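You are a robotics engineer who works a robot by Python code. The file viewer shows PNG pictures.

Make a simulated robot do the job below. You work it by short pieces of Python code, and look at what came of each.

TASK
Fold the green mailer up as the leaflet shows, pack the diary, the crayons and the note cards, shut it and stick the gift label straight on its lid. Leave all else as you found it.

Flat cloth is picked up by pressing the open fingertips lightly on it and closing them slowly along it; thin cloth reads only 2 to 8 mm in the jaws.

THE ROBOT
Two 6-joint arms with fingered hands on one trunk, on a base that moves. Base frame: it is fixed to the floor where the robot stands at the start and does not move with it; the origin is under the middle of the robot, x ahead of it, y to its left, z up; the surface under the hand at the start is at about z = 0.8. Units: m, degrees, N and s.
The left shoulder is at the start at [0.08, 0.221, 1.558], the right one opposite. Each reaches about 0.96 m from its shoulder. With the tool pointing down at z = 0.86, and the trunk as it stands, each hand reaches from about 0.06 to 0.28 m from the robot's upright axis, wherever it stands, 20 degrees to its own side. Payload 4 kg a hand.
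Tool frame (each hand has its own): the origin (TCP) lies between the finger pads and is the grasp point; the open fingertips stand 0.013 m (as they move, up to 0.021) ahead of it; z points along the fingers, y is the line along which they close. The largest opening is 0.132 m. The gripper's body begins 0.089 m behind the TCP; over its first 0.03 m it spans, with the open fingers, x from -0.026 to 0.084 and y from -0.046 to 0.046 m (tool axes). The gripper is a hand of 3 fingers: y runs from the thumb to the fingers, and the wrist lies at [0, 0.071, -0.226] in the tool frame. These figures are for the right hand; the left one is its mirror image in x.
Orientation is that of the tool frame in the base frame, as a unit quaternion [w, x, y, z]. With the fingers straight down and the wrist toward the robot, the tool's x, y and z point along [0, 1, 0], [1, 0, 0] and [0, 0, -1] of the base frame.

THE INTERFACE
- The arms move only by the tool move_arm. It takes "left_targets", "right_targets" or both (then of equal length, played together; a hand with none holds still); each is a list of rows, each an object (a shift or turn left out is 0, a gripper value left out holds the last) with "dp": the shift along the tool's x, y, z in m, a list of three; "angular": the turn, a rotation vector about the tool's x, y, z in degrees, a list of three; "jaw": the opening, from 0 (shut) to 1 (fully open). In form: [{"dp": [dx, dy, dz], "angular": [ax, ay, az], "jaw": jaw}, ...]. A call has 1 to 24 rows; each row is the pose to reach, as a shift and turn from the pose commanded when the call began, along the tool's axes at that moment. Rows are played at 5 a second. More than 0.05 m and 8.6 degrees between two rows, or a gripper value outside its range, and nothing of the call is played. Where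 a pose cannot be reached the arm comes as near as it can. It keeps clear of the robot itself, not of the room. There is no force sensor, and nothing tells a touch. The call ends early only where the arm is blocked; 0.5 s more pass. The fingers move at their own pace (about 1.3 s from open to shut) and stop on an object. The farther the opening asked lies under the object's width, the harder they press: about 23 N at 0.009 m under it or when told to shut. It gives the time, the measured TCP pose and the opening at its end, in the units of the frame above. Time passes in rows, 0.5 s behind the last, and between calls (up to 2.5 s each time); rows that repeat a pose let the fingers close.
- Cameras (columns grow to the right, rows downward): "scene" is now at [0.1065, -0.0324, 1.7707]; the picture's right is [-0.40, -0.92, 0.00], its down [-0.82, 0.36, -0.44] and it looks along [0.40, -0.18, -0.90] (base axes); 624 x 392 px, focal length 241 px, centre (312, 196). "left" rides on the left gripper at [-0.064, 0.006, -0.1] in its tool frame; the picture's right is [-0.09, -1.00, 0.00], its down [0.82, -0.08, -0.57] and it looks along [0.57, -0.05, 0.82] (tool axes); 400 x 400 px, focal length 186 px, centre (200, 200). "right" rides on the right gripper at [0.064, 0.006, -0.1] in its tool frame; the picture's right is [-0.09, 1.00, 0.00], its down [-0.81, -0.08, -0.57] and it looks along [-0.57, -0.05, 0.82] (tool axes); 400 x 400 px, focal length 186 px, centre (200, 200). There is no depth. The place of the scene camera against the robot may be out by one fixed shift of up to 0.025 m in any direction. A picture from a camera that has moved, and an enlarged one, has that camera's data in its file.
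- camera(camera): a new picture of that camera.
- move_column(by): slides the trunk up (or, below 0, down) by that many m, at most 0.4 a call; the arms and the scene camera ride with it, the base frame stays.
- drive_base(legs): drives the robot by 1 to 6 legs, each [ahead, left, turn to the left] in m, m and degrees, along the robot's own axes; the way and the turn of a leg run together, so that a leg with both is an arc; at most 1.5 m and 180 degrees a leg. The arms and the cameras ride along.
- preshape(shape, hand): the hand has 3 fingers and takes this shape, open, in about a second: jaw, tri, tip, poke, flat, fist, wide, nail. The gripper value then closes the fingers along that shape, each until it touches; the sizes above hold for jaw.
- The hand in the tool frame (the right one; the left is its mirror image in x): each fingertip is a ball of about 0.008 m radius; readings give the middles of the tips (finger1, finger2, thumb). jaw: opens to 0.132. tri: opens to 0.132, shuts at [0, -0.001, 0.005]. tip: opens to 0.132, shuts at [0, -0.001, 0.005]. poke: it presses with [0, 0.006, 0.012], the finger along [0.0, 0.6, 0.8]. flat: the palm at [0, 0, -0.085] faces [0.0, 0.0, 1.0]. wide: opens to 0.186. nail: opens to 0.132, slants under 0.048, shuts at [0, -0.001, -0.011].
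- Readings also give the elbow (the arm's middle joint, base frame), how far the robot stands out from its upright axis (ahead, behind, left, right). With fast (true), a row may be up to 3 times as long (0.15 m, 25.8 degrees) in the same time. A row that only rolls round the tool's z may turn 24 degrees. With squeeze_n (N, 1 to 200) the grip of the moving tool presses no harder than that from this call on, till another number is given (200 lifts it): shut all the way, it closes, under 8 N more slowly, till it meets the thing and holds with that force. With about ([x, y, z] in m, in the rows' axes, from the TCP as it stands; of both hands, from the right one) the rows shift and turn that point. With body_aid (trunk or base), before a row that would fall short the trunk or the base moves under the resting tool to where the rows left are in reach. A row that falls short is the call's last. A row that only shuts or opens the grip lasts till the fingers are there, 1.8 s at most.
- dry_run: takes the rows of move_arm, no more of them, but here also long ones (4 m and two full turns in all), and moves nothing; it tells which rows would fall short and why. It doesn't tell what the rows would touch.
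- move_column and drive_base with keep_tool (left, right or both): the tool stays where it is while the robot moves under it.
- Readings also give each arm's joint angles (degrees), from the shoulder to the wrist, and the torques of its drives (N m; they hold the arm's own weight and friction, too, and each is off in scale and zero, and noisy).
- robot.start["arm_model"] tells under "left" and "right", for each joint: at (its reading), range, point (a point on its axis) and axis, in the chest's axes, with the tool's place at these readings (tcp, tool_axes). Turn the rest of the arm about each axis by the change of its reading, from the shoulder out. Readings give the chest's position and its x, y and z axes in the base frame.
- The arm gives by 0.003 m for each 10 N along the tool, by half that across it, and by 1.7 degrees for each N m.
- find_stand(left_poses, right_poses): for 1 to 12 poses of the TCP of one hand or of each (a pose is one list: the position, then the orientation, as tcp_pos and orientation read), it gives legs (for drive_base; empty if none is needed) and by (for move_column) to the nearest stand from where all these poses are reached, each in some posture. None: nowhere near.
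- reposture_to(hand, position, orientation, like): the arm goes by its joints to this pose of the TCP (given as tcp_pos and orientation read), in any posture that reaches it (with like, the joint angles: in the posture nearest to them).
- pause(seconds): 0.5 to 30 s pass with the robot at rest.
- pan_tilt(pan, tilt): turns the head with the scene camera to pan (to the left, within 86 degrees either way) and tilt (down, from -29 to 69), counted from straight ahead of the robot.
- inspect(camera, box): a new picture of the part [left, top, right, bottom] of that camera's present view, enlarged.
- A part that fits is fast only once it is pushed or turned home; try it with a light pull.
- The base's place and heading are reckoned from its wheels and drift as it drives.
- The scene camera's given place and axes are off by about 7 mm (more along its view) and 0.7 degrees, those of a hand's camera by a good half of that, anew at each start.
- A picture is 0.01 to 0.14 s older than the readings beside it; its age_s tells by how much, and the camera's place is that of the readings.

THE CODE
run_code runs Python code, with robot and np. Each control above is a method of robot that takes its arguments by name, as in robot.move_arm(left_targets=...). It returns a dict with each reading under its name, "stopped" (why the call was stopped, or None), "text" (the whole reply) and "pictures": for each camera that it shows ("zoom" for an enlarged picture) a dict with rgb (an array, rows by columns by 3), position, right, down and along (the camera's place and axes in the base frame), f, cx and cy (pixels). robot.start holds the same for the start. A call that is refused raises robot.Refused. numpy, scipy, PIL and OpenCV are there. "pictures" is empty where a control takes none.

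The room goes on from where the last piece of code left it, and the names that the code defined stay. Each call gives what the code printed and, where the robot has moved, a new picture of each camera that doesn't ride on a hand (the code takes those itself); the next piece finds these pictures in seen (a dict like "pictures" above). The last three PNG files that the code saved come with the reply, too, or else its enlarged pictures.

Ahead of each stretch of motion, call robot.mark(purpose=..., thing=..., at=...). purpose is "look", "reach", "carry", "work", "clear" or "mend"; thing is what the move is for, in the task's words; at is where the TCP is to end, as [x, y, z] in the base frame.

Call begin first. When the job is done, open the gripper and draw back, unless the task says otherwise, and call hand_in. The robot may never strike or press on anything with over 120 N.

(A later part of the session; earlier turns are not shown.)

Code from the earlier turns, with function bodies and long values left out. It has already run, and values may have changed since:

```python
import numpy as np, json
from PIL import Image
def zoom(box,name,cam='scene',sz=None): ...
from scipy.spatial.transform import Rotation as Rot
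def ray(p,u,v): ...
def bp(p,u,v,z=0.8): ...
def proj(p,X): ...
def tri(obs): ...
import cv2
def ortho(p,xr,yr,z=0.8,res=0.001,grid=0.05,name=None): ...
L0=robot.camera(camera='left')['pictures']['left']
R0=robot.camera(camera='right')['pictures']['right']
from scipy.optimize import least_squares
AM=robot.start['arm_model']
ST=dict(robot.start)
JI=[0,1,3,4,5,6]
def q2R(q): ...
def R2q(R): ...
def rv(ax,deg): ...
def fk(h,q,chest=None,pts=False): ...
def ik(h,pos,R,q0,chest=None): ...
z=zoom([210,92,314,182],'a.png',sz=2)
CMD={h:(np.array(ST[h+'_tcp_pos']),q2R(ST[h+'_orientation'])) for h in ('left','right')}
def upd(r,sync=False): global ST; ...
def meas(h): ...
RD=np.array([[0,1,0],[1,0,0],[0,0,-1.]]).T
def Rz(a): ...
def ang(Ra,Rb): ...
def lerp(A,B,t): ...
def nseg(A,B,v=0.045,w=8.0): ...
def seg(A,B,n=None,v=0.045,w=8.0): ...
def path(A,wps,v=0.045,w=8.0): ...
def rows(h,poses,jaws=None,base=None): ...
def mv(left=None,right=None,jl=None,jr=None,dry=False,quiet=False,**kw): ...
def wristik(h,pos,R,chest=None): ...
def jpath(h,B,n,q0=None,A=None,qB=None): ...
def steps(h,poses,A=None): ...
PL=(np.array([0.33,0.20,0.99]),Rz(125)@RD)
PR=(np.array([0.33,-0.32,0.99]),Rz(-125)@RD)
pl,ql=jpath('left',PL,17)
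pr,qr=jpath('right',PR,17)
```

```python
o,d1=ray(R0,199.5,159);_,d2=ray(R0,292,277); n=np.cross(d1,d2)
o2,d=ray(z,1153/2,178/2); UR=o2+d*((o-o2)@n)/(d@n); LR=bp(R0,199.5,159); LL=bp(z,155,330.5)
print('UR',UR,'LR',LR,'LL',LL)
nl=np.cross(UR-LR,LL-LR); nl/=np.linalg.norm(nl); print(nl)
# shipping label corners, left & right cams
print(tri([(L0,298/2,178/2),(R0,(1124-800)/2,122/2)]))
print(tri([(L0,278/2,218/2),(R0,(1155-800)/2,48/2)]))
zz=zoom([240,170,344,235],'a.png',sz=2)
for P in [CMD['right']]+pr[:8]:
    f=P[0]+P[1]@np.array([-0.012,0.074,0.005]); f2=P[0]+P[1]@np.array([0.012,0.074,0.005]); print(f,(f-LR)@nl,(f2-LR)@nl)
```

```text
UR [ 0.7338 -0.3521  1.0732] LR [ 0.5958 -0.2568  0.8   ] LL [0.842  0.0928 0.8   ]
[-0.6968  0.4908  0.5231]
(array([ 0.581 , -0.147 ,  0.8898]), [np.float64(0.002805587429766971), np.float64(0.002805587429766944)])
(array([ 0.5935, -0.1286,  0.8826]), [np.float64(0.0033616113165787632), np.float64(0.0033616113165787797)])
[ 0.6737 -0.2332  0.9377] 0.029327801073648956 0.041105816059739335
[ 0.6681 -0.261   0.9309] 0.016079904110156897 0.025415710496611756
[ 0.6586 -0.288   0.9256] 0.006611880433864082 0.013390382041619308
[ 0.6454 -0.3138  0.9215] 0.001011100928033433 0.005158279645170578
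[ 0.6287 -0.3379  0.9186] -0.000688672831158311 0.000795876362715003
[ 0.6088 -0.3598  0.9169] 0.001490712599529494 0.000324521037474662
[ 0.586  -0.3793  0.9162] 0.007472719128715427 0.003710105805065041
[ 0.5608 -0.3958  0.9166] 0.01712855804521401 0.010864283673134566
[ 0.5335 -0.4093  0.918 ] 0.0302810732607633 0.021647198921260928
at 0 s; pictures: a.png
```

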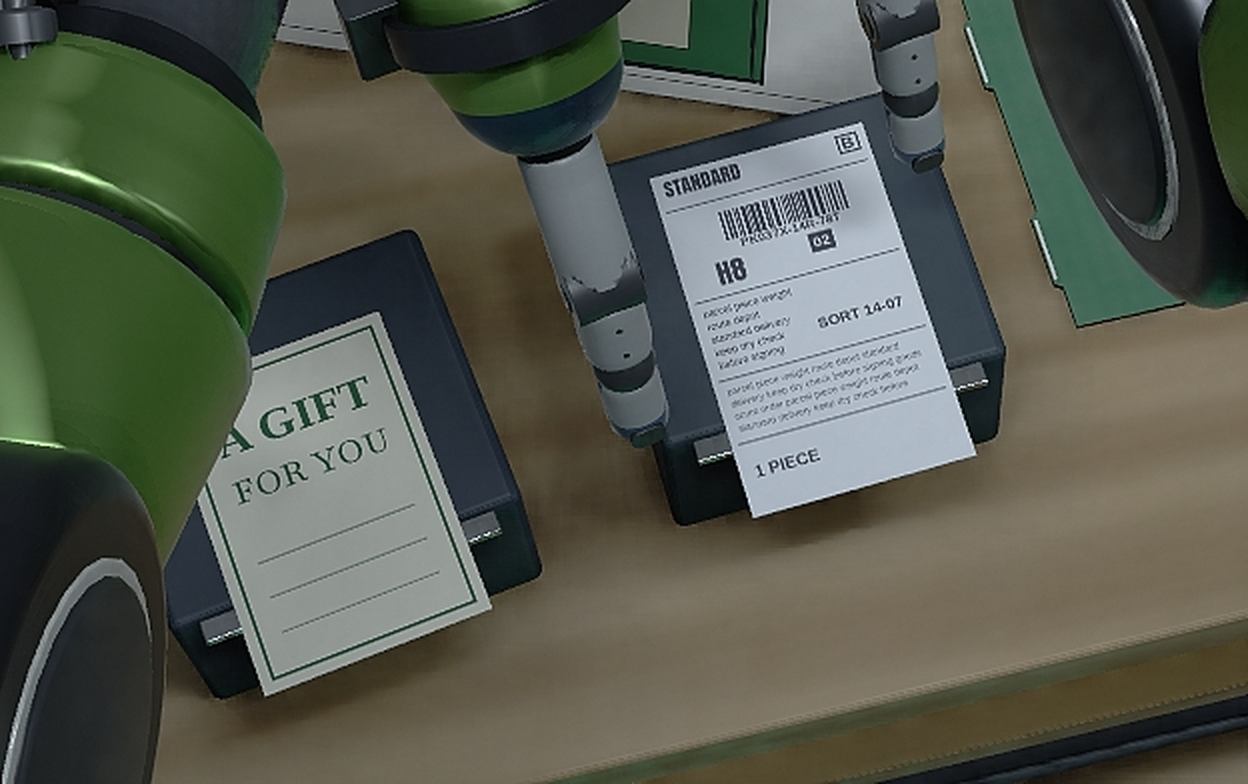

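```python
def softik(h,pos,R,q0,marg=2.0,wt=0.004):
    m=AM[h]; lo=np.array([m['range'][j][0] for j in JI])+marg; hi=np.array([m['range'][j][1] for j in JI])-marg
    def full(x):
        q=np.zeros(7); q[JI]=x; return q
    def f(x):
        p,Rr=fk(h,full(x)); e=Rot.from_matrix(Rr.T@R).as_rotvec()
        return np.r_[(p-pos),wt*e[:2],0.02*e[2]]
    s=least_squares(f,np.clip(np.array(q0,float)[JI],lo+1e-3,hi-1e-3),bounds=(lo,hi),x_scale=50,gtol=1e-12,xtol=1e-10,ftol=1e-12)
    return full(s.x)
out={}
for h,B,sg in (('left',PL,1),('right',PR,-1)):
    A=CMD[h]; q=ST[h+'_joint angles']; pp=[]
    n=18
    for i in range(1,n+1):
        t=i/n; s=t
        pos=A[0]+(B[0]-A[0])*s
        if h=='right': pos[1]=A[0][1]+(B[0][1]-A[0][1])*t**2
        R=Rz(sg*125*t)@RD
        q=softik(h,pos,R,q); p,Rr=fk(h,q); pp.append((pos,Rr))
        f=pos+Rr@np.array([-0.012,0.074,0.005]); th=pos+Rr@np.array([0,-0.075,0.004])
        print(h,pos,Rr[:,2],q.round(0),'%.3f'%((f-LR)@nl),'%.3f %.3f'%(f[2],th[2]))
    pp[-1]=B; out[h]=pp; print(steps(h,pp))
mv(out['left'],out['right'],dry=True);
```

```text
left [ 0.5187 -0.0836  0.9864] [-0.1234  0.0683 -0.99  ] [ -30.   48.    0.   25.   25. -113.   40.] 0.176 0.972 0.991
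left [ 0.5076 -0.0669  0.9866] [-0.2161  0.1034 -0.9709] [ -28.   50.    0.   20.   29. -113.   46.] 0.195 0.966 0.997
left [ 0.4965 -0.0503  0.9868] [-0.3054  0.1261 -0.9438] [ -26.   51.    0.   16.   32. -113.   52.] 0.215 0.962 1.001
left [ 0.4854 -0.0336  0.987 ] [-0.3929  0.1382 -0.9092] [ -24.   51.    0.   14.   35. -113.   58.] 0.237 0.958 1.005
left [ 0.4743 -0.0169  0.9873] [-0.4713  0.1395 -0.8709] [ -22.   55.    0.    4.   37. -109.   61.] 0.260 0.955 1.007
left [ 0.4632 -0.0002  0.9875] [-0.552   0.141  -0.8219] [ -20.   54.    0.    4.   40. -110.   68.] 0.284 0.954 1.008
left [0.4521 0.0165 0.9877] [-0.6288  0.1357 -0.7657] [ -18.   52.    0.    4.   42. -111.   75.] 0.308 0.954 1.009
left [0.441  0.0332 0.9879] [-0.7003  0.1236 -0.703 ] [ -16.   51.    0.    4.   44. -111.   81.] 0.333 0.954 1.008
left [0.4299 0.0499 0.9881] [-0.7654  0.1053 -0.635 ] [ -14.   50.    0.    4.   46. -111.   87.] 0.358 0.956 1.006
left [0.4188 0.0665 0.9883] [-0.8228  0.0813 -0.5625] [ -11.   48.    0.    4.   47. -111.   94.] 0.384 0.959 1.003
left [0.4077 0.0832 0.9885] [-0.8719  0.0519 -0.487 ] [  -9.   47.    0.    4.   48. -111.  100.] 0.409 0.963 0.999
left [0.3966 0.0999 0.9887] [-0.912   0.0179 -0.4098] [  -6.   46.    0.    4.   48. -111.  105.] 0.433 0.968 0.995
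left [0.3855 0.1166 0.9889] [-0.943  -0.0205 -0.3323] [  -3.   44.    0.    4.   48. -111.  111.] 0.458 0.973 0.990
left [0.3744 0.1333 0.9892] [-0.9647 -0.0629 -0.2558] [  -0.   43.    0.    4.   48. -111.  116.] 0.481 0.979 0.985
left [0.3633 0.15   0.9894] [-0.9773 -0.1093 -0.1816] [   3.   42.    0.    4.   47. -111.  121.] 0.503 0.985 0.980
left [0.3522 0.1666 0.9896] [-0.981  -0.1597 -0.1108] [   6.   41.    0.    4.   46. -111.  125.] 0.525 0.991 0.976
left [0.3411 0.1833 0.9898] [-0.9758 -0.2143 -0.0446] [   9.   39.    0.    4.   45. -111.  129.] 0.546 0.996 0.971
left [0.33 0.2  0.99] [-0.9618 -0.2732  0.0164] [  13.   38.    0.    4.   44. -111.  133.] 0.566 1.001 0.967
(np.float64(0.020039665142220983), np.float64(87.77314940678013))
right [ 0.5847 -0.2215  0.9455] [-0.1083  0.0031 -0.9941] [   1.   47.    0.   20.    4. -113.    6.] 0.035 0.933 0.950
right [ 0.5697 -0.2224  0.9481] [-0.1784  0.0119 -0.9839] [   2.   50.    0.   14.    8. -113.   12.] 0.042 0.931 0.957
right [ 0.5547 -0.2239  0.9507] [-0.236   0.0248 -0.9715] [   3.   54.    0.    4.   12. -110.   17.] 0.051 0.930 0.964
right [ 0.5398 -0.2261  0.9534] [-0.3015  0.0429 -0.9525] [   5.   53.    0.    4.   17. -112.   24.] 0.061 0.929 0.971
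right [ 0.5248 -0.2288  0.956 ] [-0.3809 -0.0321 -0.9241] [   4.   53.    0.    4.   18. -113.   34.] 0.073 0.933 0.974
right [ 0.5098 -0.2322  0.9586] [-0.4603 -0.1304 -0.8781] [   3.   52.    0.    4.   19. -113.   46.] 0.087 0.940 0.974
right [ 0.4948 -0.2361  0.9612] [-0.5343 -0.174  -0.8272] [   3.   52.    0.    4.   20. -113.   56.] 0.102 0.947 0.974
right [ 0.4798 -0.2407  0.9638] [-0.6058 -0.1849 -0.7739] [   4.   51.    0.    4.   22. -113.   64.] 0.117 0.954 0.975
right [ 0.4648 -0.2459  0.9665] [-0.674  -0.1731 -0.7182] [   5.   50.    0.    4.   24. -113.   72.] 0.132 0.960 0.975
right [ 0.4499 -0.2517  0.9691] [-0.7374 -0.1445 -0.6599] [   7.   50.    0.    4.   26. -113.   79.] 0.147 0.966 0.975
right [ 0.4349 -0.2581  0.9717] [-0.7944 -0.1032 -0.5986] [   9.   49.    0.    4.   28. -113.   85.] 0.163 0.972 0.975
right [ 0.4199 -0.2651  0.9743] [-0.8436 -0.0528 -0.5344] [  11.   48.    0.    4.   30. -113.   91.] 0.178 0.979 0.975
right [ 0.4049 -0.2727  0.9769] [-0.8839  0.0034 -0.4677] [  13.   47.    0.    4.   31. -113.   97.] 0.194 0.986 0.974
right [ 0.3899 -0.281   0.9795] [-0.9149  0.0626 -0.3989] [  16.   46.    0.    4.   32. -113.  102.] 0.208 0.993 0.973
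right [ 0.375  -0.2898  0.9821] [-0.9364  0.1222 -0.3291] [  19.   45.    0.    4.   32. -113.  108.] 0.223 1.000 0.972
right [ 0.36   -0.2993  0.9848] [-0.9489  0.18   -0.2591] [  21.   44.    0.    4.   32. -113.  113.] 0.236 1.008 0.970
right [ 0.345  -0.3093  0.9874] [-0.9534  0.2344 -0.1902] [  24.   43.    0.    4.   32. -113.  118.] 0.249 1.016 0.968
right [ 0.33 -0.32  0.99] [-0.9507  0.2844 -0.1235] [  27.   42.    0.    4.   30. -113.  122.] 0.261 1.024 0.965
(np.float64(0.01858108514987075), np.float64(79.26094522454845))
left hand would fall short: row 5, 6, 9, 10, 11, 12, 13, 18 (row 5: joint 5 at its end (1 is at the shoulder); short by 0.022 m and 8.0 degrees; another posture of the arm reaches the last pose; with body_aid the robot looks for a place from which the rows are in reach)
right hand would fall short: row 10, 11, 12, 13, 18 (row 10: joint 3 at its end (1 is at the shoulder); short by 0.011 m and 4.0 degrees; another posture of the arm reaches the last pose; with body_aid the robot looks for a place from which the rows are in reach)
left fingertips at the last pose, as now bent (base frame): [[0.295, 0.269, 0.985], [0.275, 0.255, 0.985], [0.37, 0.14, 0.987]]
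right fingertips at the last pose, as now bent (base frame): [[0.296, -0.387, 0.985], [0.276, -0.373, 0.985], [0.372, -0.258, 0.986]]
at 0 s; pictures: scene
```

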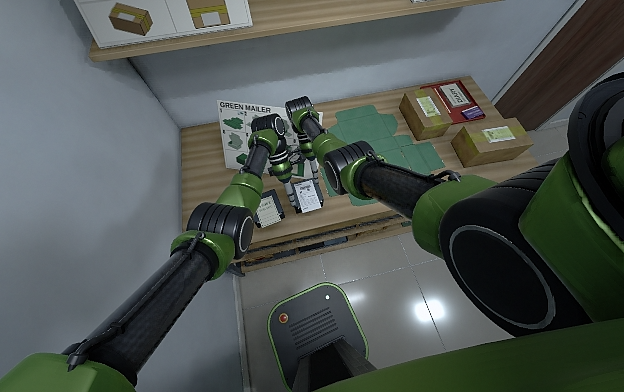

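```python
def wpath(h,poss,qa,qb,ts=None):
    q=np.array(qa,float); out=[]; n=len(poss)
    for i,pos in enumerate(poss):
        t=(i+1)/n if ts is None else ts[i]
        qq=qa+(qb-qa)*t
        def f(x):
            u=qq.copy(); u[[0,1,3]]=x; return fk(h,u)[0]-pos
        s=least_squares(f,qq[[0,1,3]],x_scale=50,gtol=1e-12); qq[[0,1,3]]=s.x
        out.append((np.array(pos),fk(h,qq)[1]))
    return out
out={}
for h,B,qb in (('left',PL,ql),('right',PR,qr)):
    A=CMD[h]; qa=np.array(ST[h+'_joint angles']); qa[5]=-114; n=18
    ts=np.arange(1,n+1)/n
    poss=[A[0]+(B[0]-A[0])*np.array([t,t**1.5 if h=='right' else t,t**0.8]) for t in ts]
    pp=wpath(h,poss,qa,qb); pp[-1]=B; out[h]=pp; print(steps(h,pp))
    for pos,Rr in pp:
        f=pos+Rr@np.array([-0.012,0.074,0.005]); th=pos+Rr@np.array([0,-0.075,0.004])
        print(h,pos,Rr[:,2],'%.3f'%((f-LR)@nl),'%.3f %.3f'%(f[2],th[2]))
mv(out['left'],out['right'],dry=True);
```

```text
(np.float64(0.020042086549601327), np.float64(15.268693087776715))
left [ 0.5187 -0.0836  0.9866] [ 0.222  -0.0954 -0.9704] 0.189 0.999 0.967
left [ 0.5076 -0.0669  0.9869] [ 0.2781 -0.0931 -0.9561] 0.211 1.003 0.964
left [ 0.4965 -0.0503  0.9871] [ 0.3136 -0.0801 -0.9462] 0.232 1.005 0.963
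left [ 0.4854 -0.0336  0.9873] [ 0.336  -0.0616 -0.9399] 0.254 1.006 0.962
left [ 0.4743 -0.0169  0.9876] [ 0.3481 -0.0401 -0.9366] 0.275 1.007 0.962
left [ 0.4632 -0.0002  0.9878] [ 0.3516 -0.017  -0.936 ] 0.296 1.006 0.963
left [0.4521 0.0165 0.988 ] [ 0.3474  0.0063 -0.9377] 0.318 1.006 0.964
left [0.441  0.0332 0.9882] [ 0.3361  0.0289 -0.9414] 0.339 1.005 0.965
left [0.4299 0.0499 0.9884] [ 0.3183  0.0499 -0.9467] 0.361 1.003 0.967
left [0.4188 0.0665 0.9886] [ 0.2946  0.0682 -0.9532] 0.383 1.002 0.969
left [0.4077 0.0832 0.9888] [ 0.2654  0.0829 -0.9606] 0.406 1.000 0.971
left [0.3966 0.0999 0.9889] [ 0.2314  0.093  -0.9684] 0.428 0.998 0.974
left [0.3855 0.1166 0.9891] [ 0.1936  0.0975 -0.9762] 0.451 0.996 0.976
left [0.3744 0.1333 0.9893] [ 0.1531  0.0952 -0.9836] 0.474 0.993 0.978
left [0.3633 0.15   0.9895] [ 0.1113  0.0851 -0.9902] 0.497 0.991 0.980
left [0.3522 0.1666 0.9897] [ 0.0701  0.0663 -0.9954] 0.519 0.989 0.982
left [0.3411 0.1833 0.9898] [ 0.032   0.038  -0.9988] 0.541 0.987 0.984
left [0.33 0.2  0.99] [ 0.  0. -1.] 0.562 0.985 0.986
(np.float64(0.017170689252845518), np.float64(27.35774365806002))
right [ 0.5847 -0.2225  0.9476] [-0.1138 -0.0211 -0.9933] 0.036 0.935 0.952
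right [ 0.5697 -0.2249  0.951 ] [ 0.3436 -0.0482 -0.9379] 0.064 0.972 0.921
right [ 0.5547 -0.2279  0.9541] [ 0.3729 -0.0729 -0.925 ] 0.075 0.977 0.922
right [ 0.5398 -0.2315  0.957 ] [ 0.3888 -0.0976 -0.9162] 0.086 0.981 0.924
right [ 0.5248 -0.2357  0.9598] [ 0.3941 -0.1215 -0.911 ] 0.096 0.984 0.926
right [ 0.5098 -0.2402  0.9625] [ 0.3905 -0.1439 -0.9093] 0.106 0.987 0.929
right [ 0.4948 -0.2452  0.965 ] [ 0.3791 -0.1641 -0.9107] 0.116 0.988 0.932
right [ 0.4798 -0.2505  0.9675] [ 0.3607 -0.1814 -0.9149] 0.126 0.989 0.935
right [ 0.4648 -0.2561  0.97  ] [ 0.336  -0.195  -0.9215] 0.137 0.990 0.940
right [ 0.4499 -0.2621  0.9723] [ 0.3056 -0.204  -0.9301] 0.148 0.990 0.944
right [ 0.4349 -0.2684  0.9747] [ 0.2703 -0.2074 -0.9402] 0.160 0.990 0.949
right [ 0.4199 -0.275   0.977 ] [ 0.2311 -0.2044 -0.9513] 0.172 0.989 0.954
right [ 0.4049 -0.2818  0.9792] [ 0.1889 -0.1938 -0.9627] 0.185 0.988 0.959
right [ 0.3899 -0.289   0.9814] [ 0.1454 -0.1747 -0.9738] 0.198 0.988 0.964
right [ 0.375  -0.2964  0.9836] [ 0.1022 -0.1463 -0.984 ] 0.213 0.987 0.970
right [ 0.36   -0.304   0.9858] [ 0.0617 -0.1078 -0.9923] 0.228 0.986 0.975
right [ 0.345  -0.3119  0.9879] [ 0.0265 -0.059  -0.9979] 0.244 0.985 0.981
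right [ 0.33 -0.32  0.99] [ 0.  0. -1.] 0.261 0.985 0.986
left hand would fall short: row 1 (row 1: joint 5 at its end (1 is at the shoulder); short by 0.02 m and 15.0 degrees; another posture of the arm reaches the last pose; with body_aid the robot looks for a place from which the rows are in reach)
right hand would fall short: row 2, 3, 4, 5, 6, 7, 8, 9, 10, 11, 12, 13, 14, 15, 16, 17, 18 (row 2: joint 5 at its end (1 is at the shoulder); short by 0.017 m and 28.0 degrees; another posture of the arm reaches the last pose; with body_aid the robot looks for a place from which the rows are in reach)
left fingertips at the last pose, as now bent (base frame): [[0.295, 0.269, 0.985], [0.275, 0.255, 0.985], [0.37, 0.14, 0.987]]
right fingertips at the last pose, as now bent (base frame): [[0.296, -0.387, 0.985], [0.276, -0.373, 0.985], [0.372, -0.258, 0.986]]
at 0 s; pictures: scene
```

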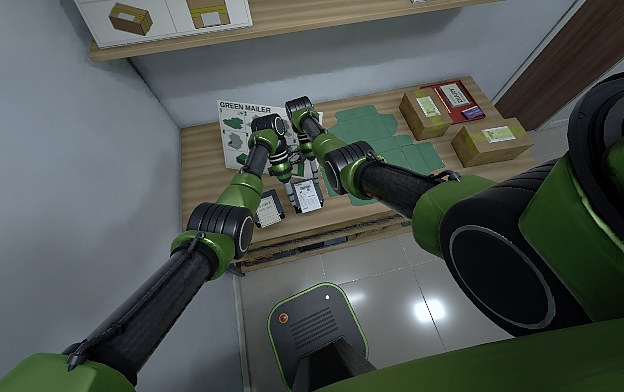

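```python
rng=np.random.default_rng(0)
def jp2(h,qa,qb,c,n):
    out=[]
    for i in range(1,n+1):
        t=i/n; out.append(fk(h,qa+(qb-qa)*(t+c*t*(1-t))))
    return out
TIPS=np.array([[-0.012,0.074,0.005],[0.012,0.074,0.005],[0,-0.075,0.004]])
out={}
for h,B,qb in (('left',PL,ql),('right',PR,qr)):
    qa=np.array(ST[h+'_joint angles']); best=None
    for k in range(500):
        c=rng.uniform(-0.9,0.9,7) if best is None or k<200 else np.clip(best[1]+rng.normal(0,0.1,7),-0.95,0.95)
        pp=jp2(h,qa,qb,c,9)
        T=np.array([p+TIPS@R.T for p,R in pp]).reshape(-1,3)
        sc=min(((T-LR)@nl).min(),0.035)+min(T[:,2].min()-0.9,0.035)-0.004*np.sum(c**2)
        if best is None or sc>best[0]: best=(sc,c,((T-LR)@nl).min(),T[:,2].min())
    print(h,best)
    n=20; pp=jp2(h,qa,qb,best[1],n); pa,Ra=fk(h,qa); ep=CMD[h][0]-pa
    pp=[(p+ep*(1-(i+1)/n),R) for i,(p,R) in enumerate(pp)]; out[h]=pp; print(steps(h,pp)); print(np.array([p for p,R in pp])[::2])
mv(out['left'],out['right'],dry=True);
```

```text
left (np.float64(0.0697813265443377), array([-0.0242, -0.1241,  0.0588,  0.1422,  0.011 , -0.0892,  0.083 ]), np.float64(0.1779925491356625), np.float64(0.9351510539213383))
(np.float64(0.022624826173106738), np.float64(6.611398883525285))
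[[ 0.5403 -0.0812  0.9802]
 [ 0.5534 -0.0402  0.97  ]
 [ 0.5558  0.0027  0.9621]
 [ 0.5477  0.0453  0.9563]
 [ 0.5299  0.0854  0.9527]
 [ 0.5037  0.1213  0.9517]
 [ 0.4707  0.1513  0.9536]
 [ 0.4328  0.1746  0.9588]
 [ 0.392   0.1904  0.968 ]
 [ 0.3504  0.1986  0.9815]]
right (np.float64(0.06276587957891935), array([-0.95  , -0.1687,  0.0157,  0.3138,  0.4752, -0.2475, -0.7013]), np.float64(0.035107008752084515), np.float64(0.9364690395637633))
(np.float64(0.030872241832212554), np.float64(11.175921784861082))
[[ 0.6078 -0.2132  0.945 ]
 [ 0.6175 -0.2049  0.9514]
 [ 0.6184 -0.2068  0.9595]
 [ 0.6101 -0.2182  0.9676]
 [ 0.5923 -0.2371  0.9746]
 [ 0.5644 -0.2611  0.9797]
 [ 0.5262 -0.2865  0.9828]
 [ 0.4779 -0.3089  0.9843]
 [ 0.4214 -0.3233  0.9853]
 [ 0.3604 -0.325   0.9876]]
every row is in reach
left fingertips at the last pose, as now bent (base frame): [[0.295, 0.269, 0.985], [0.275, 0.255, 0.985], [0.37, 0.14, 0.987]]
right fingertips at the last pose, as now bent (base frame): [[0.296, -0.387, 0.985], [0.276, -0.373, 0.985], [0.372, -0.258, 0.986]]
at 0 s; pictures: scene
```

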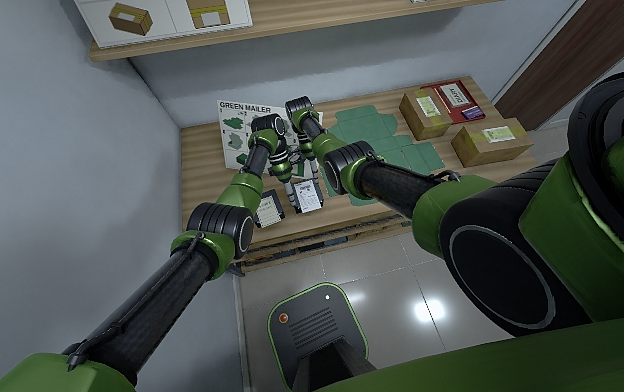

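```python
def resample(A,dense,n=None,v=0.045,w=8.0):
    P=[A]+list(dense); c=[0]
    for a,b in zip(P[:-1],P[1:]): c.append(c[-1]+max(np.linalg.norm(a[0]-b[0])/v,ang(a[1],b[1])/w)+1e-9)
    n=n or max(1,int(np.ceil(c[-1]-1e-6))); out=[]
    for s in np.linspace(0,c[-1],n+1)[1:]:
        i=min(np.searchsorted(c,s,side='left'),len(c)-1); out.append(lerp(P[i-1],P[i],(s-c[i-1])/(c[i]-c[i-1])))
    return out
a=resample(CMD['left'],out['left'],18); b=resample(CMD['right'],out['right'],18)
print(steps('left',a),steps('right',b))
assert steps('right',b)[1]<8.5
robot.mark(purpose='look',thing='the leaflet and the green mailer',at=[0.33,-0.32,0.99])
mv(a,b)
z1=zoom([212,92,332,190],'a.png',sz=2)
```

```text
(np.float64(0.0252113553460154), np.float64(7.088899180812439)) (np.float64(0.02473961248631313), np.float64(7.614170937644952))
left pos [0.325  0.1996 0.9899] err [-0.005  -0.0004 -0.0001] angerr 0.3 open 0.1319 q [10.5, -27.1, 0.0, 124.8, 36.5, -80.5, 113.9]
right pos [ 0.329  -0.3209  0.9901] err [-0.001  -0.0009  0.0001] angerr 0.2 open 0.1318 q [37.0, -18.5, 0.0, 119.0, 40.8, -99.2, 95.4]
at 4 s; pictures: scene, a.png
```

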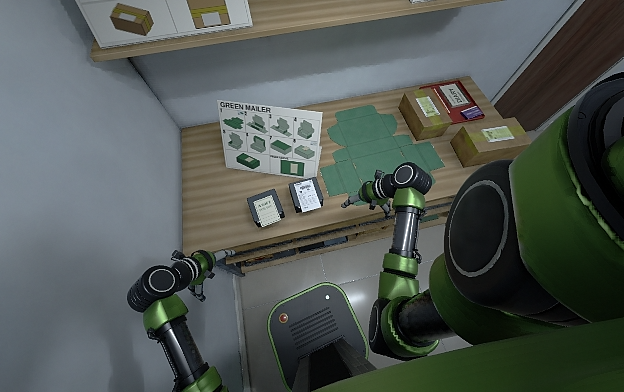

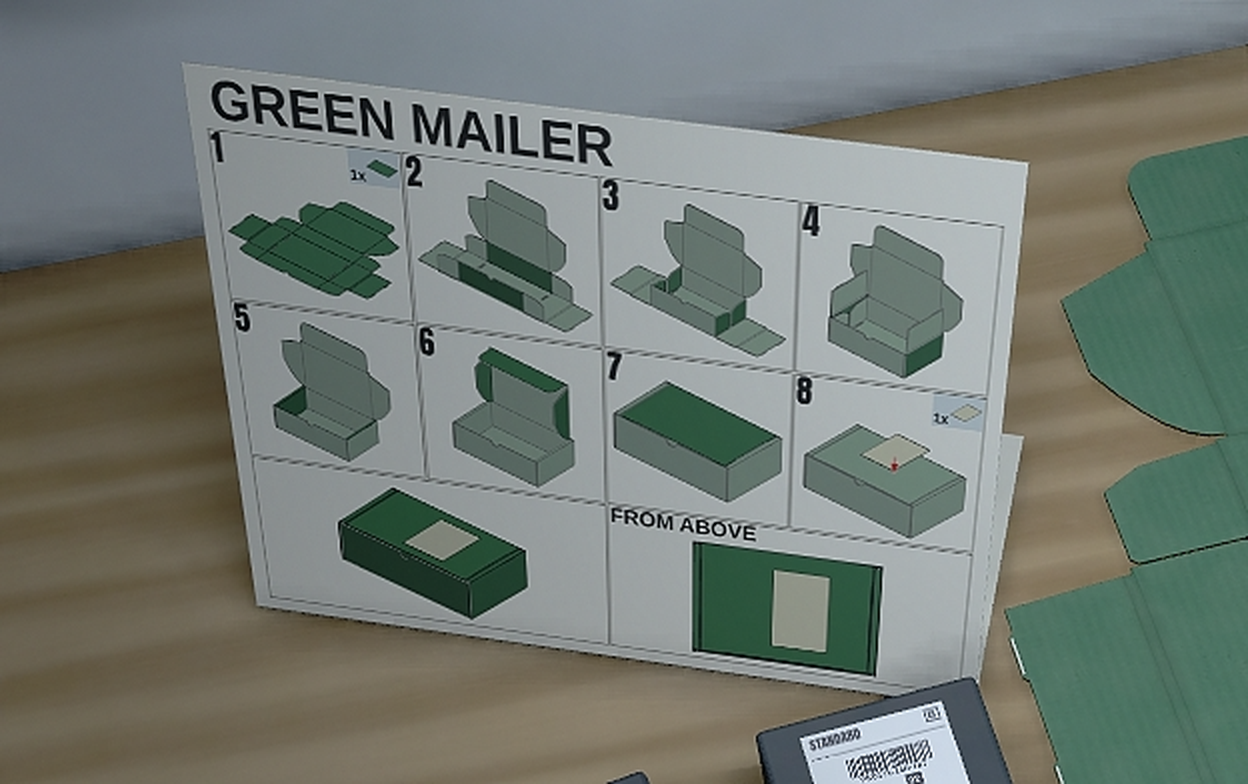

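```python
z2=zoom([215,104,319,150],'a.png',sz=2.6)
z3=zoom([222,135,326,185],'b.png',sz=2.6)
z4=zoom([312,98,452,205],'c.png',sz=2.4)
```

```text
at 4 s; pictures: a.png, b.png, c.png
```

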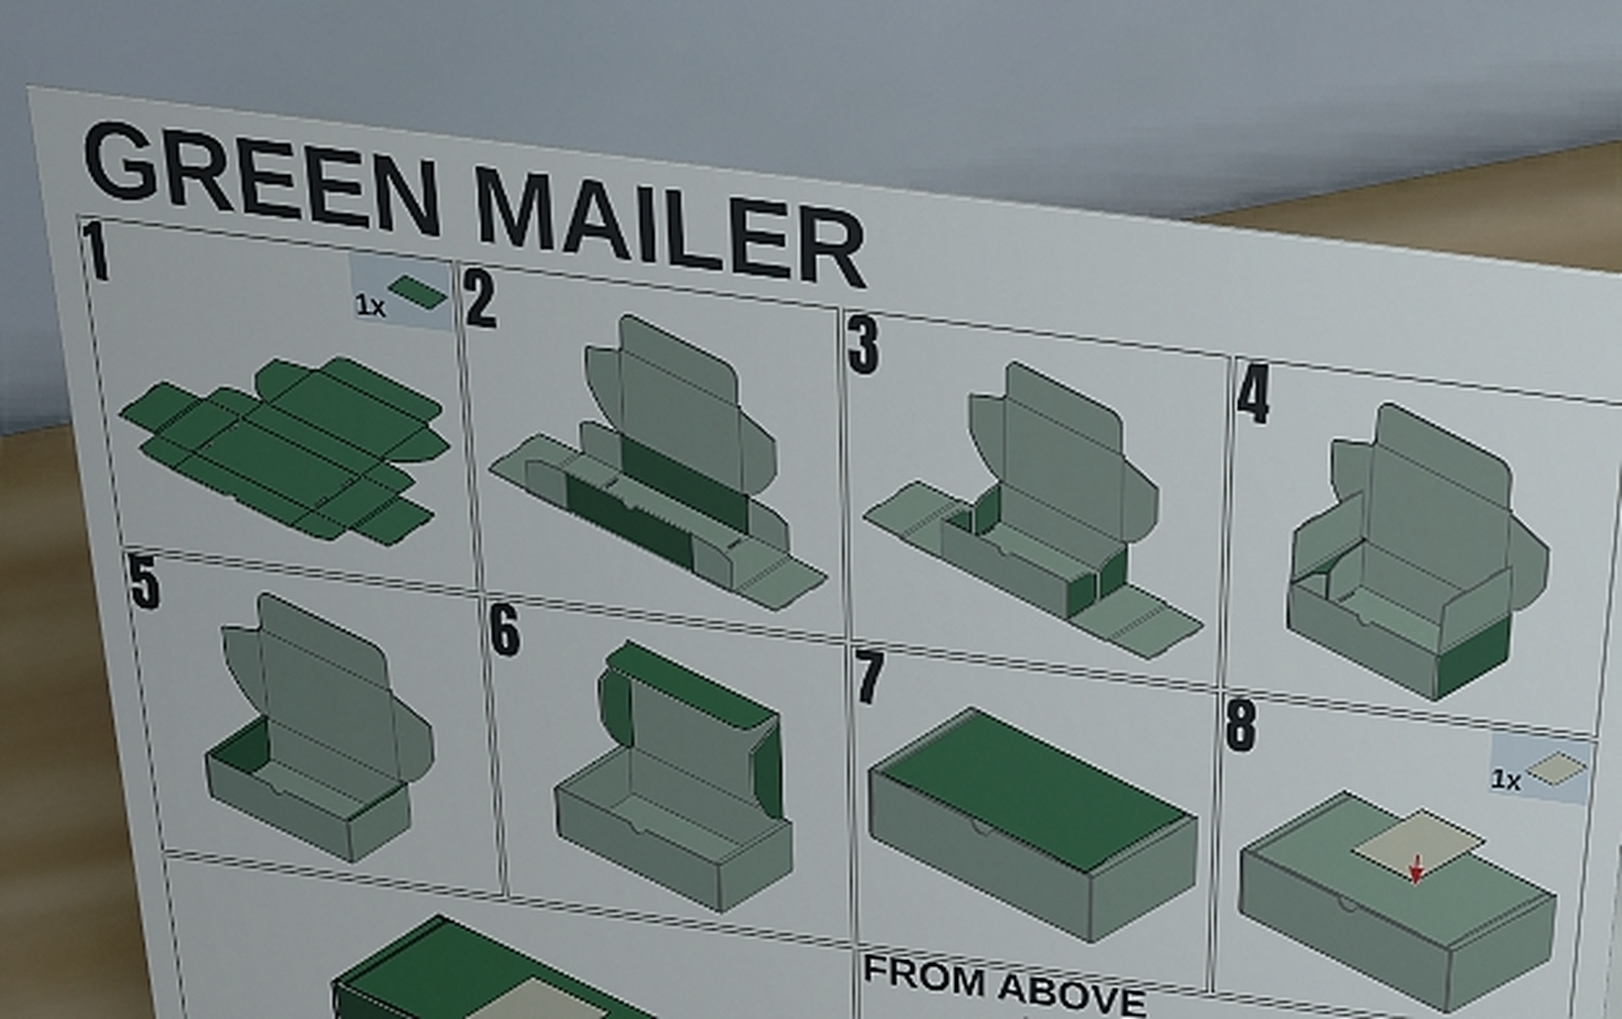

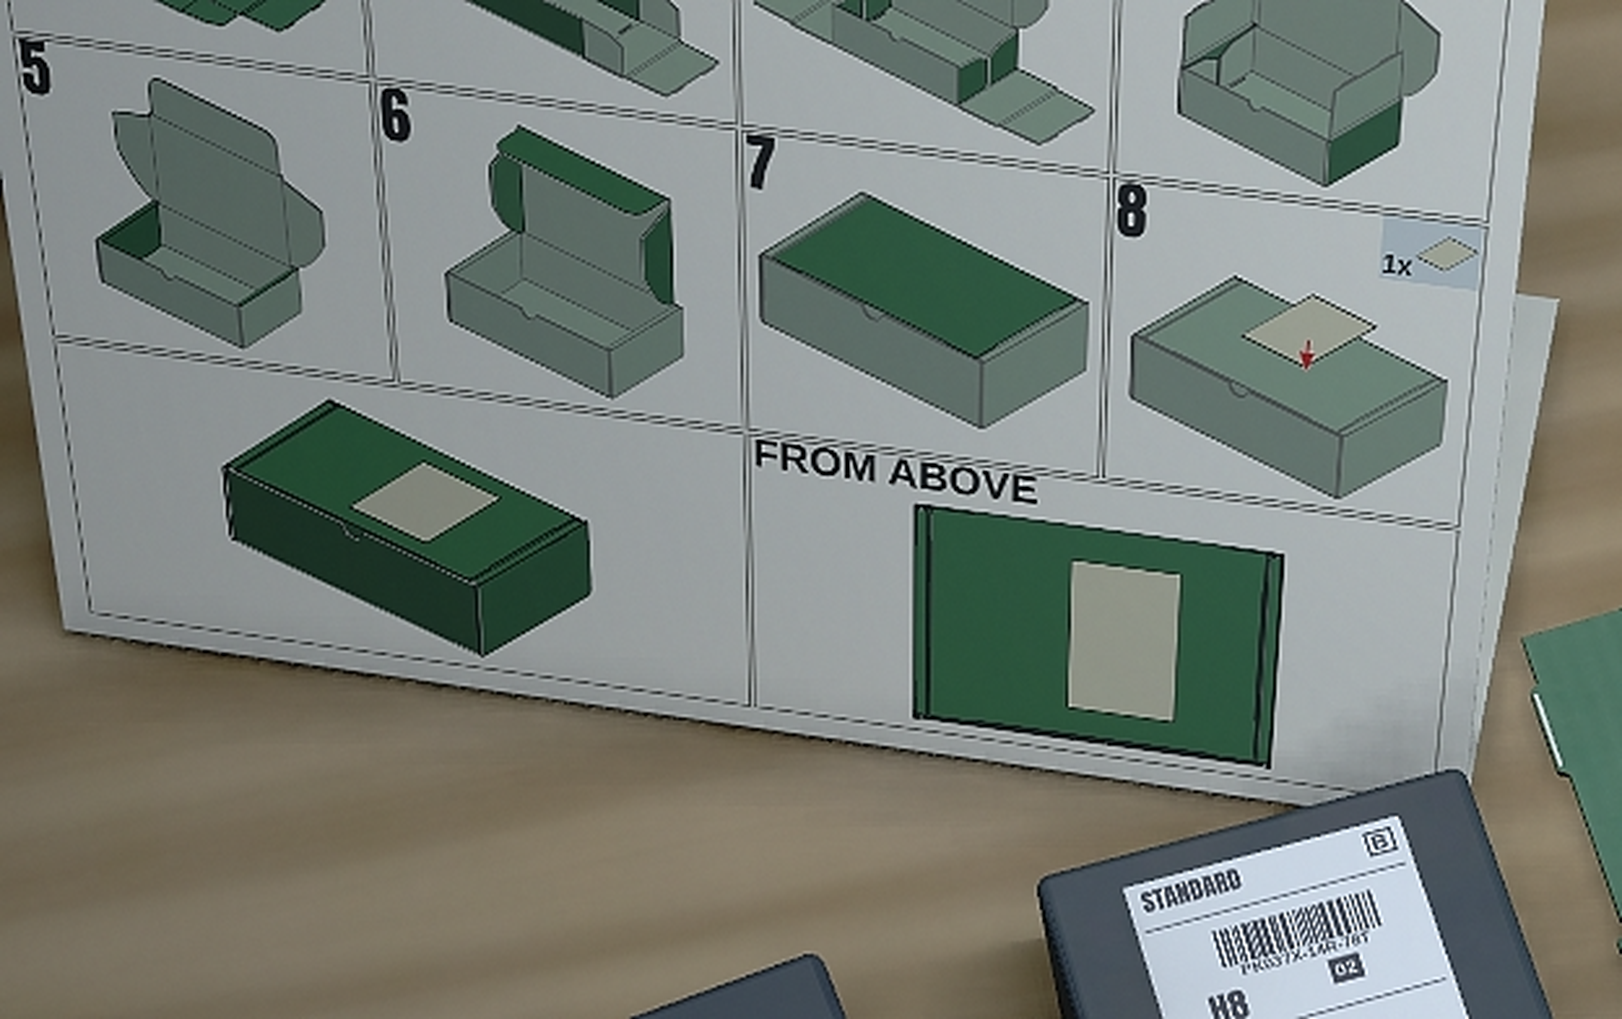

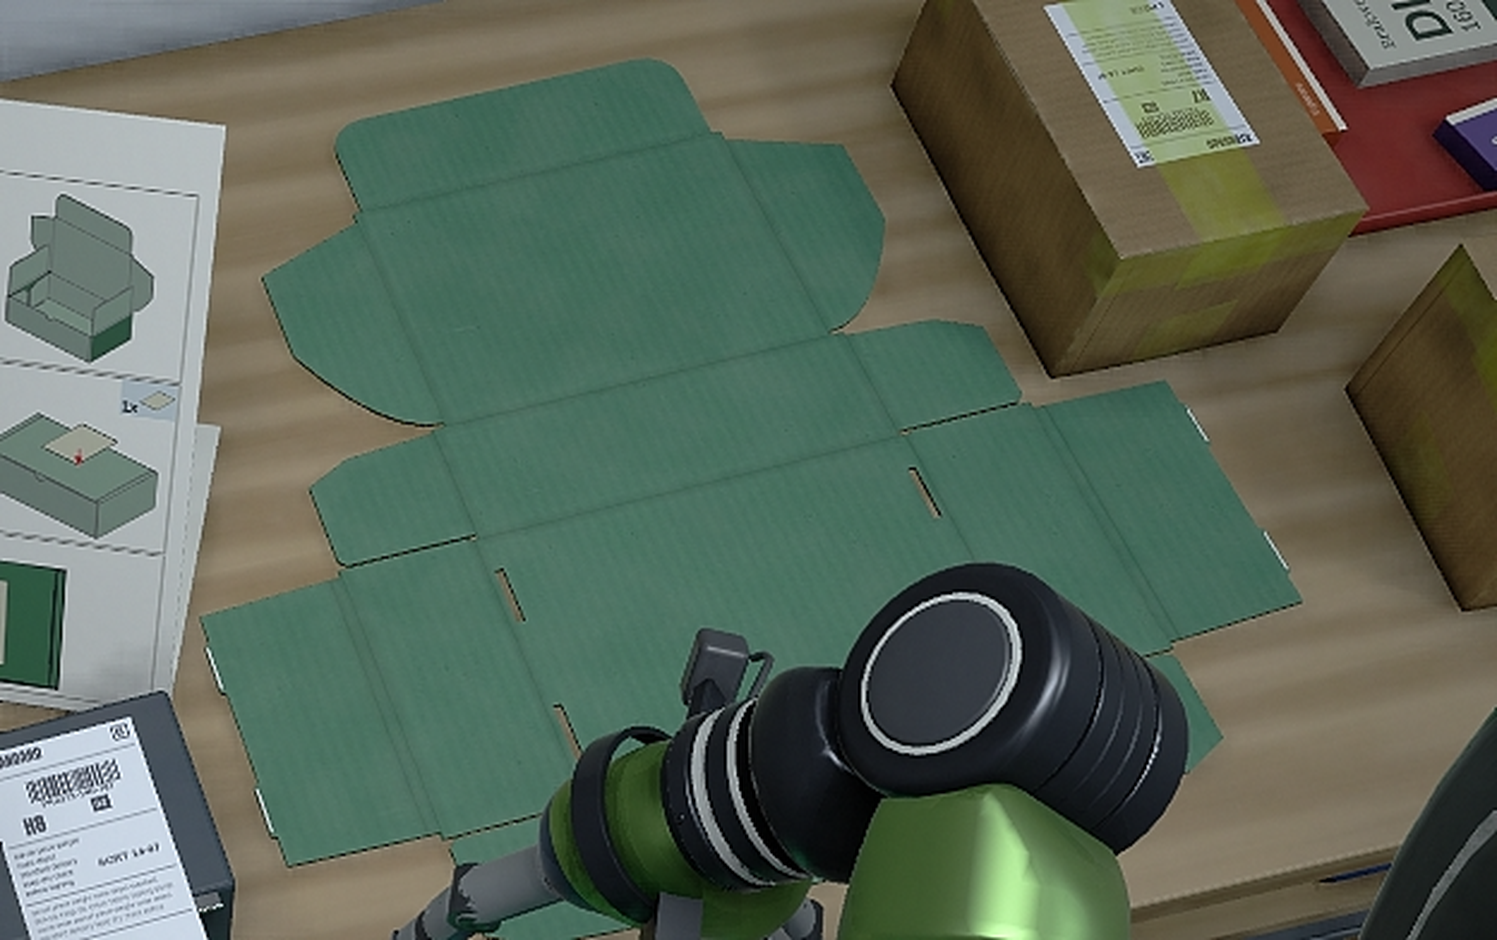

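```python
print(ST['stands out'],ST['robot x, y, heading'],ST['chest position'])
H=cv2.getPerspectiveTransform(np.float32([(916,505),(1284,554),(1270,767),(914,717)]),np.float32([(0,1),(1,1),(1,0),(0,0)]))
print(cv2.perspectiveTransform(np.float32([[(1072,561),(1181,574),(1175,720),(1068,707),(932,507),(1268,552)]]),H))
ortho(z4,(0.33,1.0),(-0.95,-0.25),z=0.802,res=0.0006,grid=0.05,name='a.png')
L1=robot.camera(camera='left')['pictures']['left'];R1=robot.camera(camera='right')['pictures']['right']
Image.fromarray(np.hstack([L1['rgb'],R1['rgb']])).resize((1600,800),Image.LANCZOS).save('b.png')
S1=robot.camera(camera='scene')['pictures']['scene']
print(bp(S1,300,290,0.25),bp(S1,320,283,0.25),bp(S1,268,322,0.25),bp(S1,366,345,0.25))
```

```text
[0.404, 0.29, 0.321, 0.445] [-0.0014, 0.0021, -0.1] [0.0006, -0.0005, 1.5586]
[[[0.4302 0.8394]
  [0.7272 0.8469]
  [0.7308 0.1615]
  [0.4326 0.1524]
  [0.044  1.0006]
  [0.9571 0.9994]]]
[ 0.2497 -0.0186  0.25  ] [ 0.2381 -0.1431  0.25  ] [0.1664 0.2092 0.25  ] [-0.1496 -0.2396  0.25  ]
at 4 s; pictures: a.png, b.png
```

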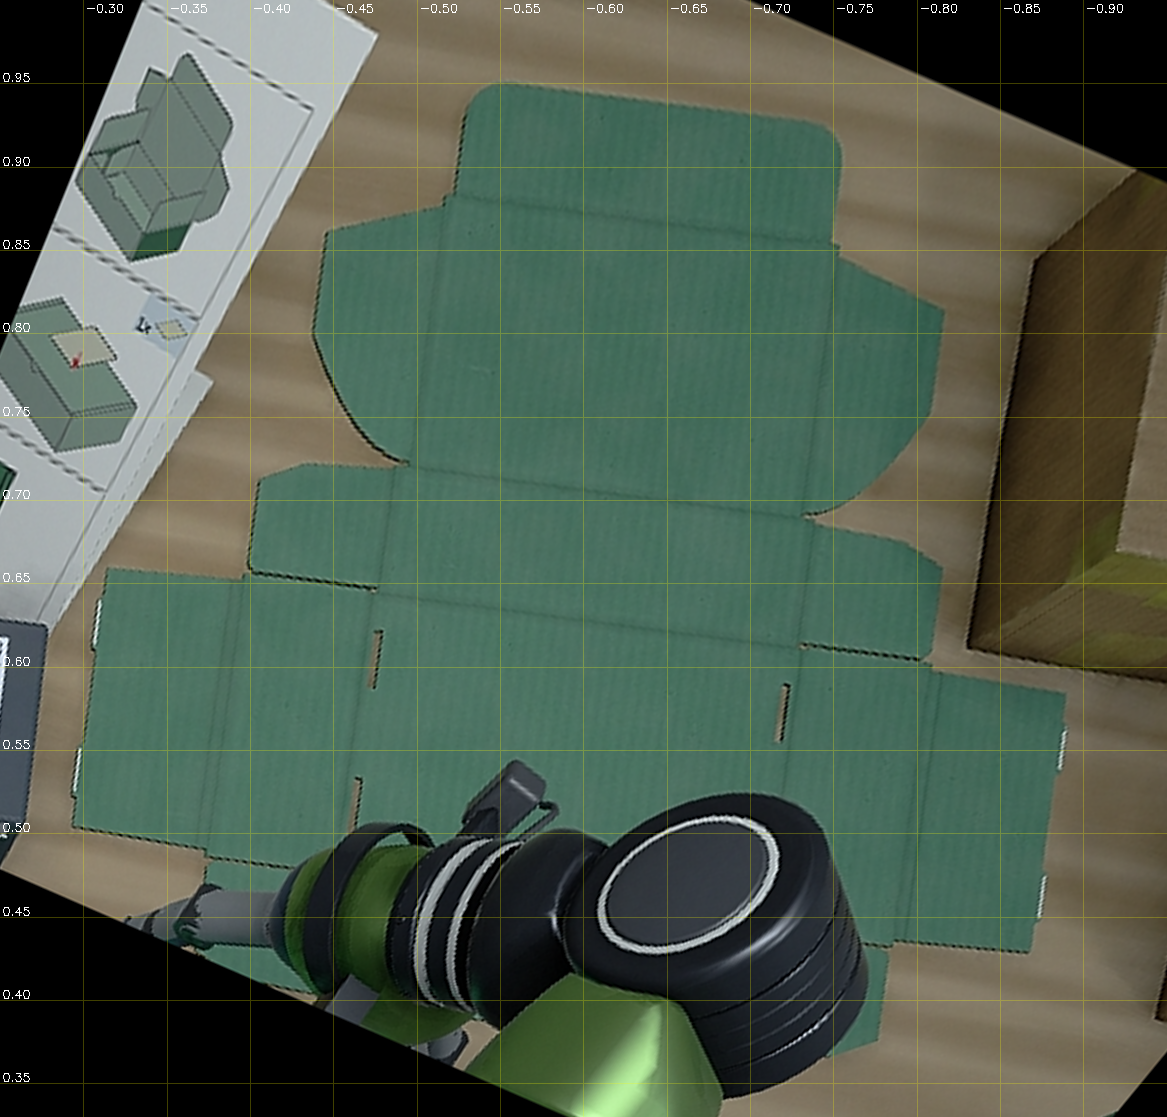

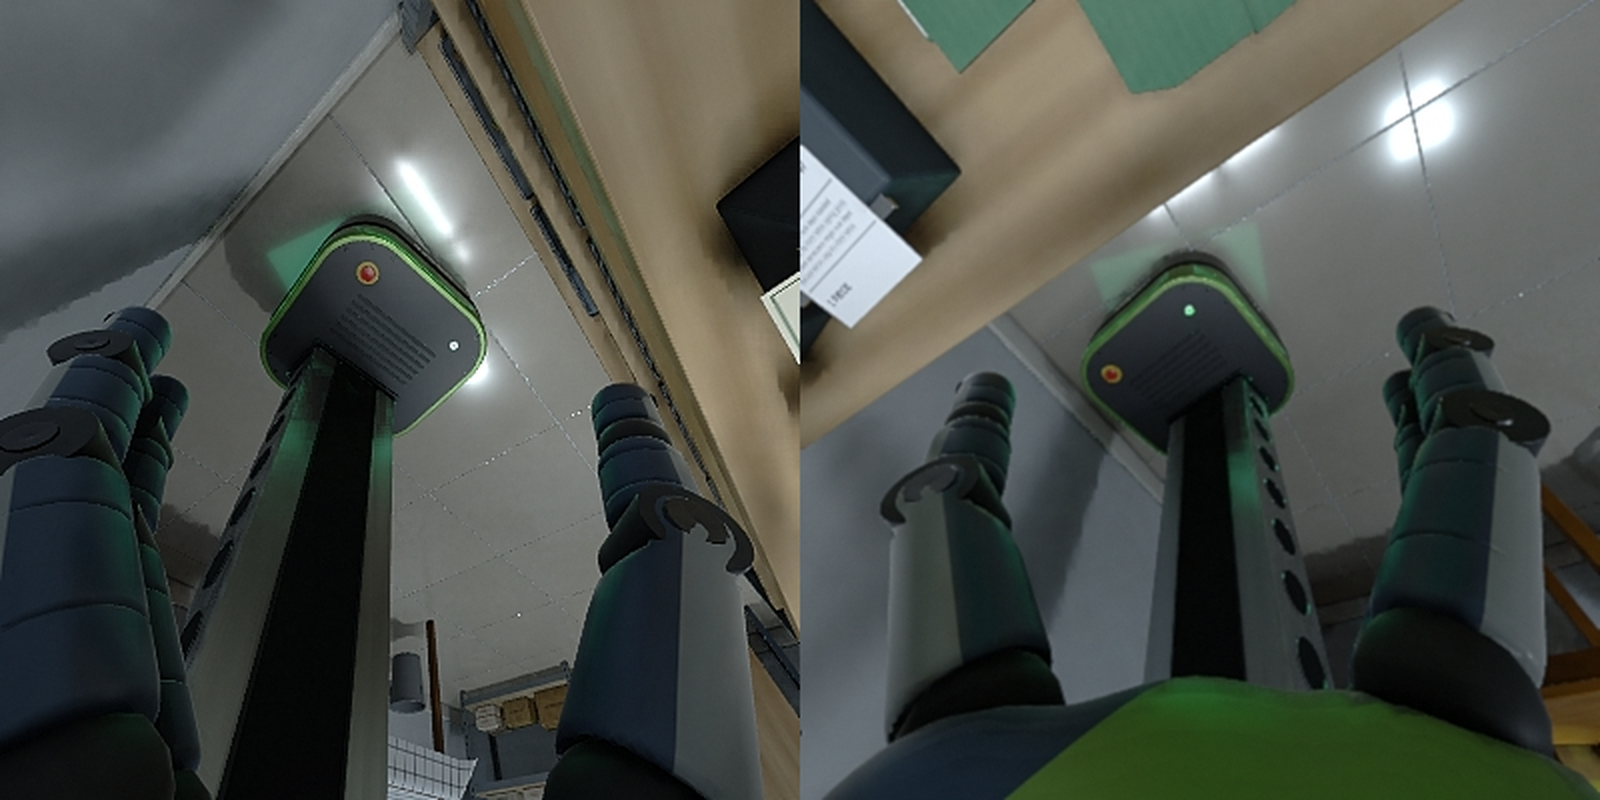

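```python
print(tri([(R0,137,178.5),(R1,80.5,36)]), tri([(z4,287/2.4,866/2.4),(R1,80.5,36)]), tri([(z4,287/2.4,866/2.4),(R0,137,178.5)]))
for uv in [(0,214),(100,143),(320,5)]: print(bp(R1,*uv))
for uv in [(222,0),(399,300)]: print(bp(L1,*uv))
# fingertips in scene cam for calibration
zt=zoom([335,165,439,230],'a.png',sz=2)
p,R=meas('right'); T=p+np.array(ST['right_fingertips'])@R.T; print(T,proj(zt,T)*2)
zt2=zoom([160,225,264,290],'b.png',sz=2)
p,R=meas('left'); T2=p+np.array(ST['left_fingertips'])@R.T; print(T2,proj(zt2,T2)*2)
```

```text
(array([ 0.4974, -0.2777,  0.7964]), [np.float64(0.003680578597028336), np.float64(0.0036805785970282666)]) (array([ 0.487 , -0.2847,  0.8312]), [np.float64(0.005746315469477588), np.float64(0.005746315469477456)]) (array([ 0.5028, -0.2859,  0.8014]), [np.float64(0.00735414302878546), np.float64(0.007354143028785409)])
[0.4587 0.099  0.8   ]
[ 0.4078 -0.1816  0.8   ]
[ 0.3359 -0.4991  0.8   ]
[0.4378 0.2648 0.8   ]
[ 0.3291 -0.6002  0.8   ]
[[ 0.2962 -0.388   0.9846]
 [ 0.2765 -0.3746  0.9852]
 [ 0.372  -0.259   0.9855]] [[573.0942 576.3054]
 [568.9798 650.5345]
 [ 63.7758 519.1646]]
[[0.2924 0.2674 0.9846]
 [0.2731 0.2536 0.9848]
 [0.3675 0.1372 0.9864]] [[438.0221 832.4985]
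 [508.7915 884.3793]
 [859.9372 350.2529]]
at 4 s; pictures: a.png, b.png
```

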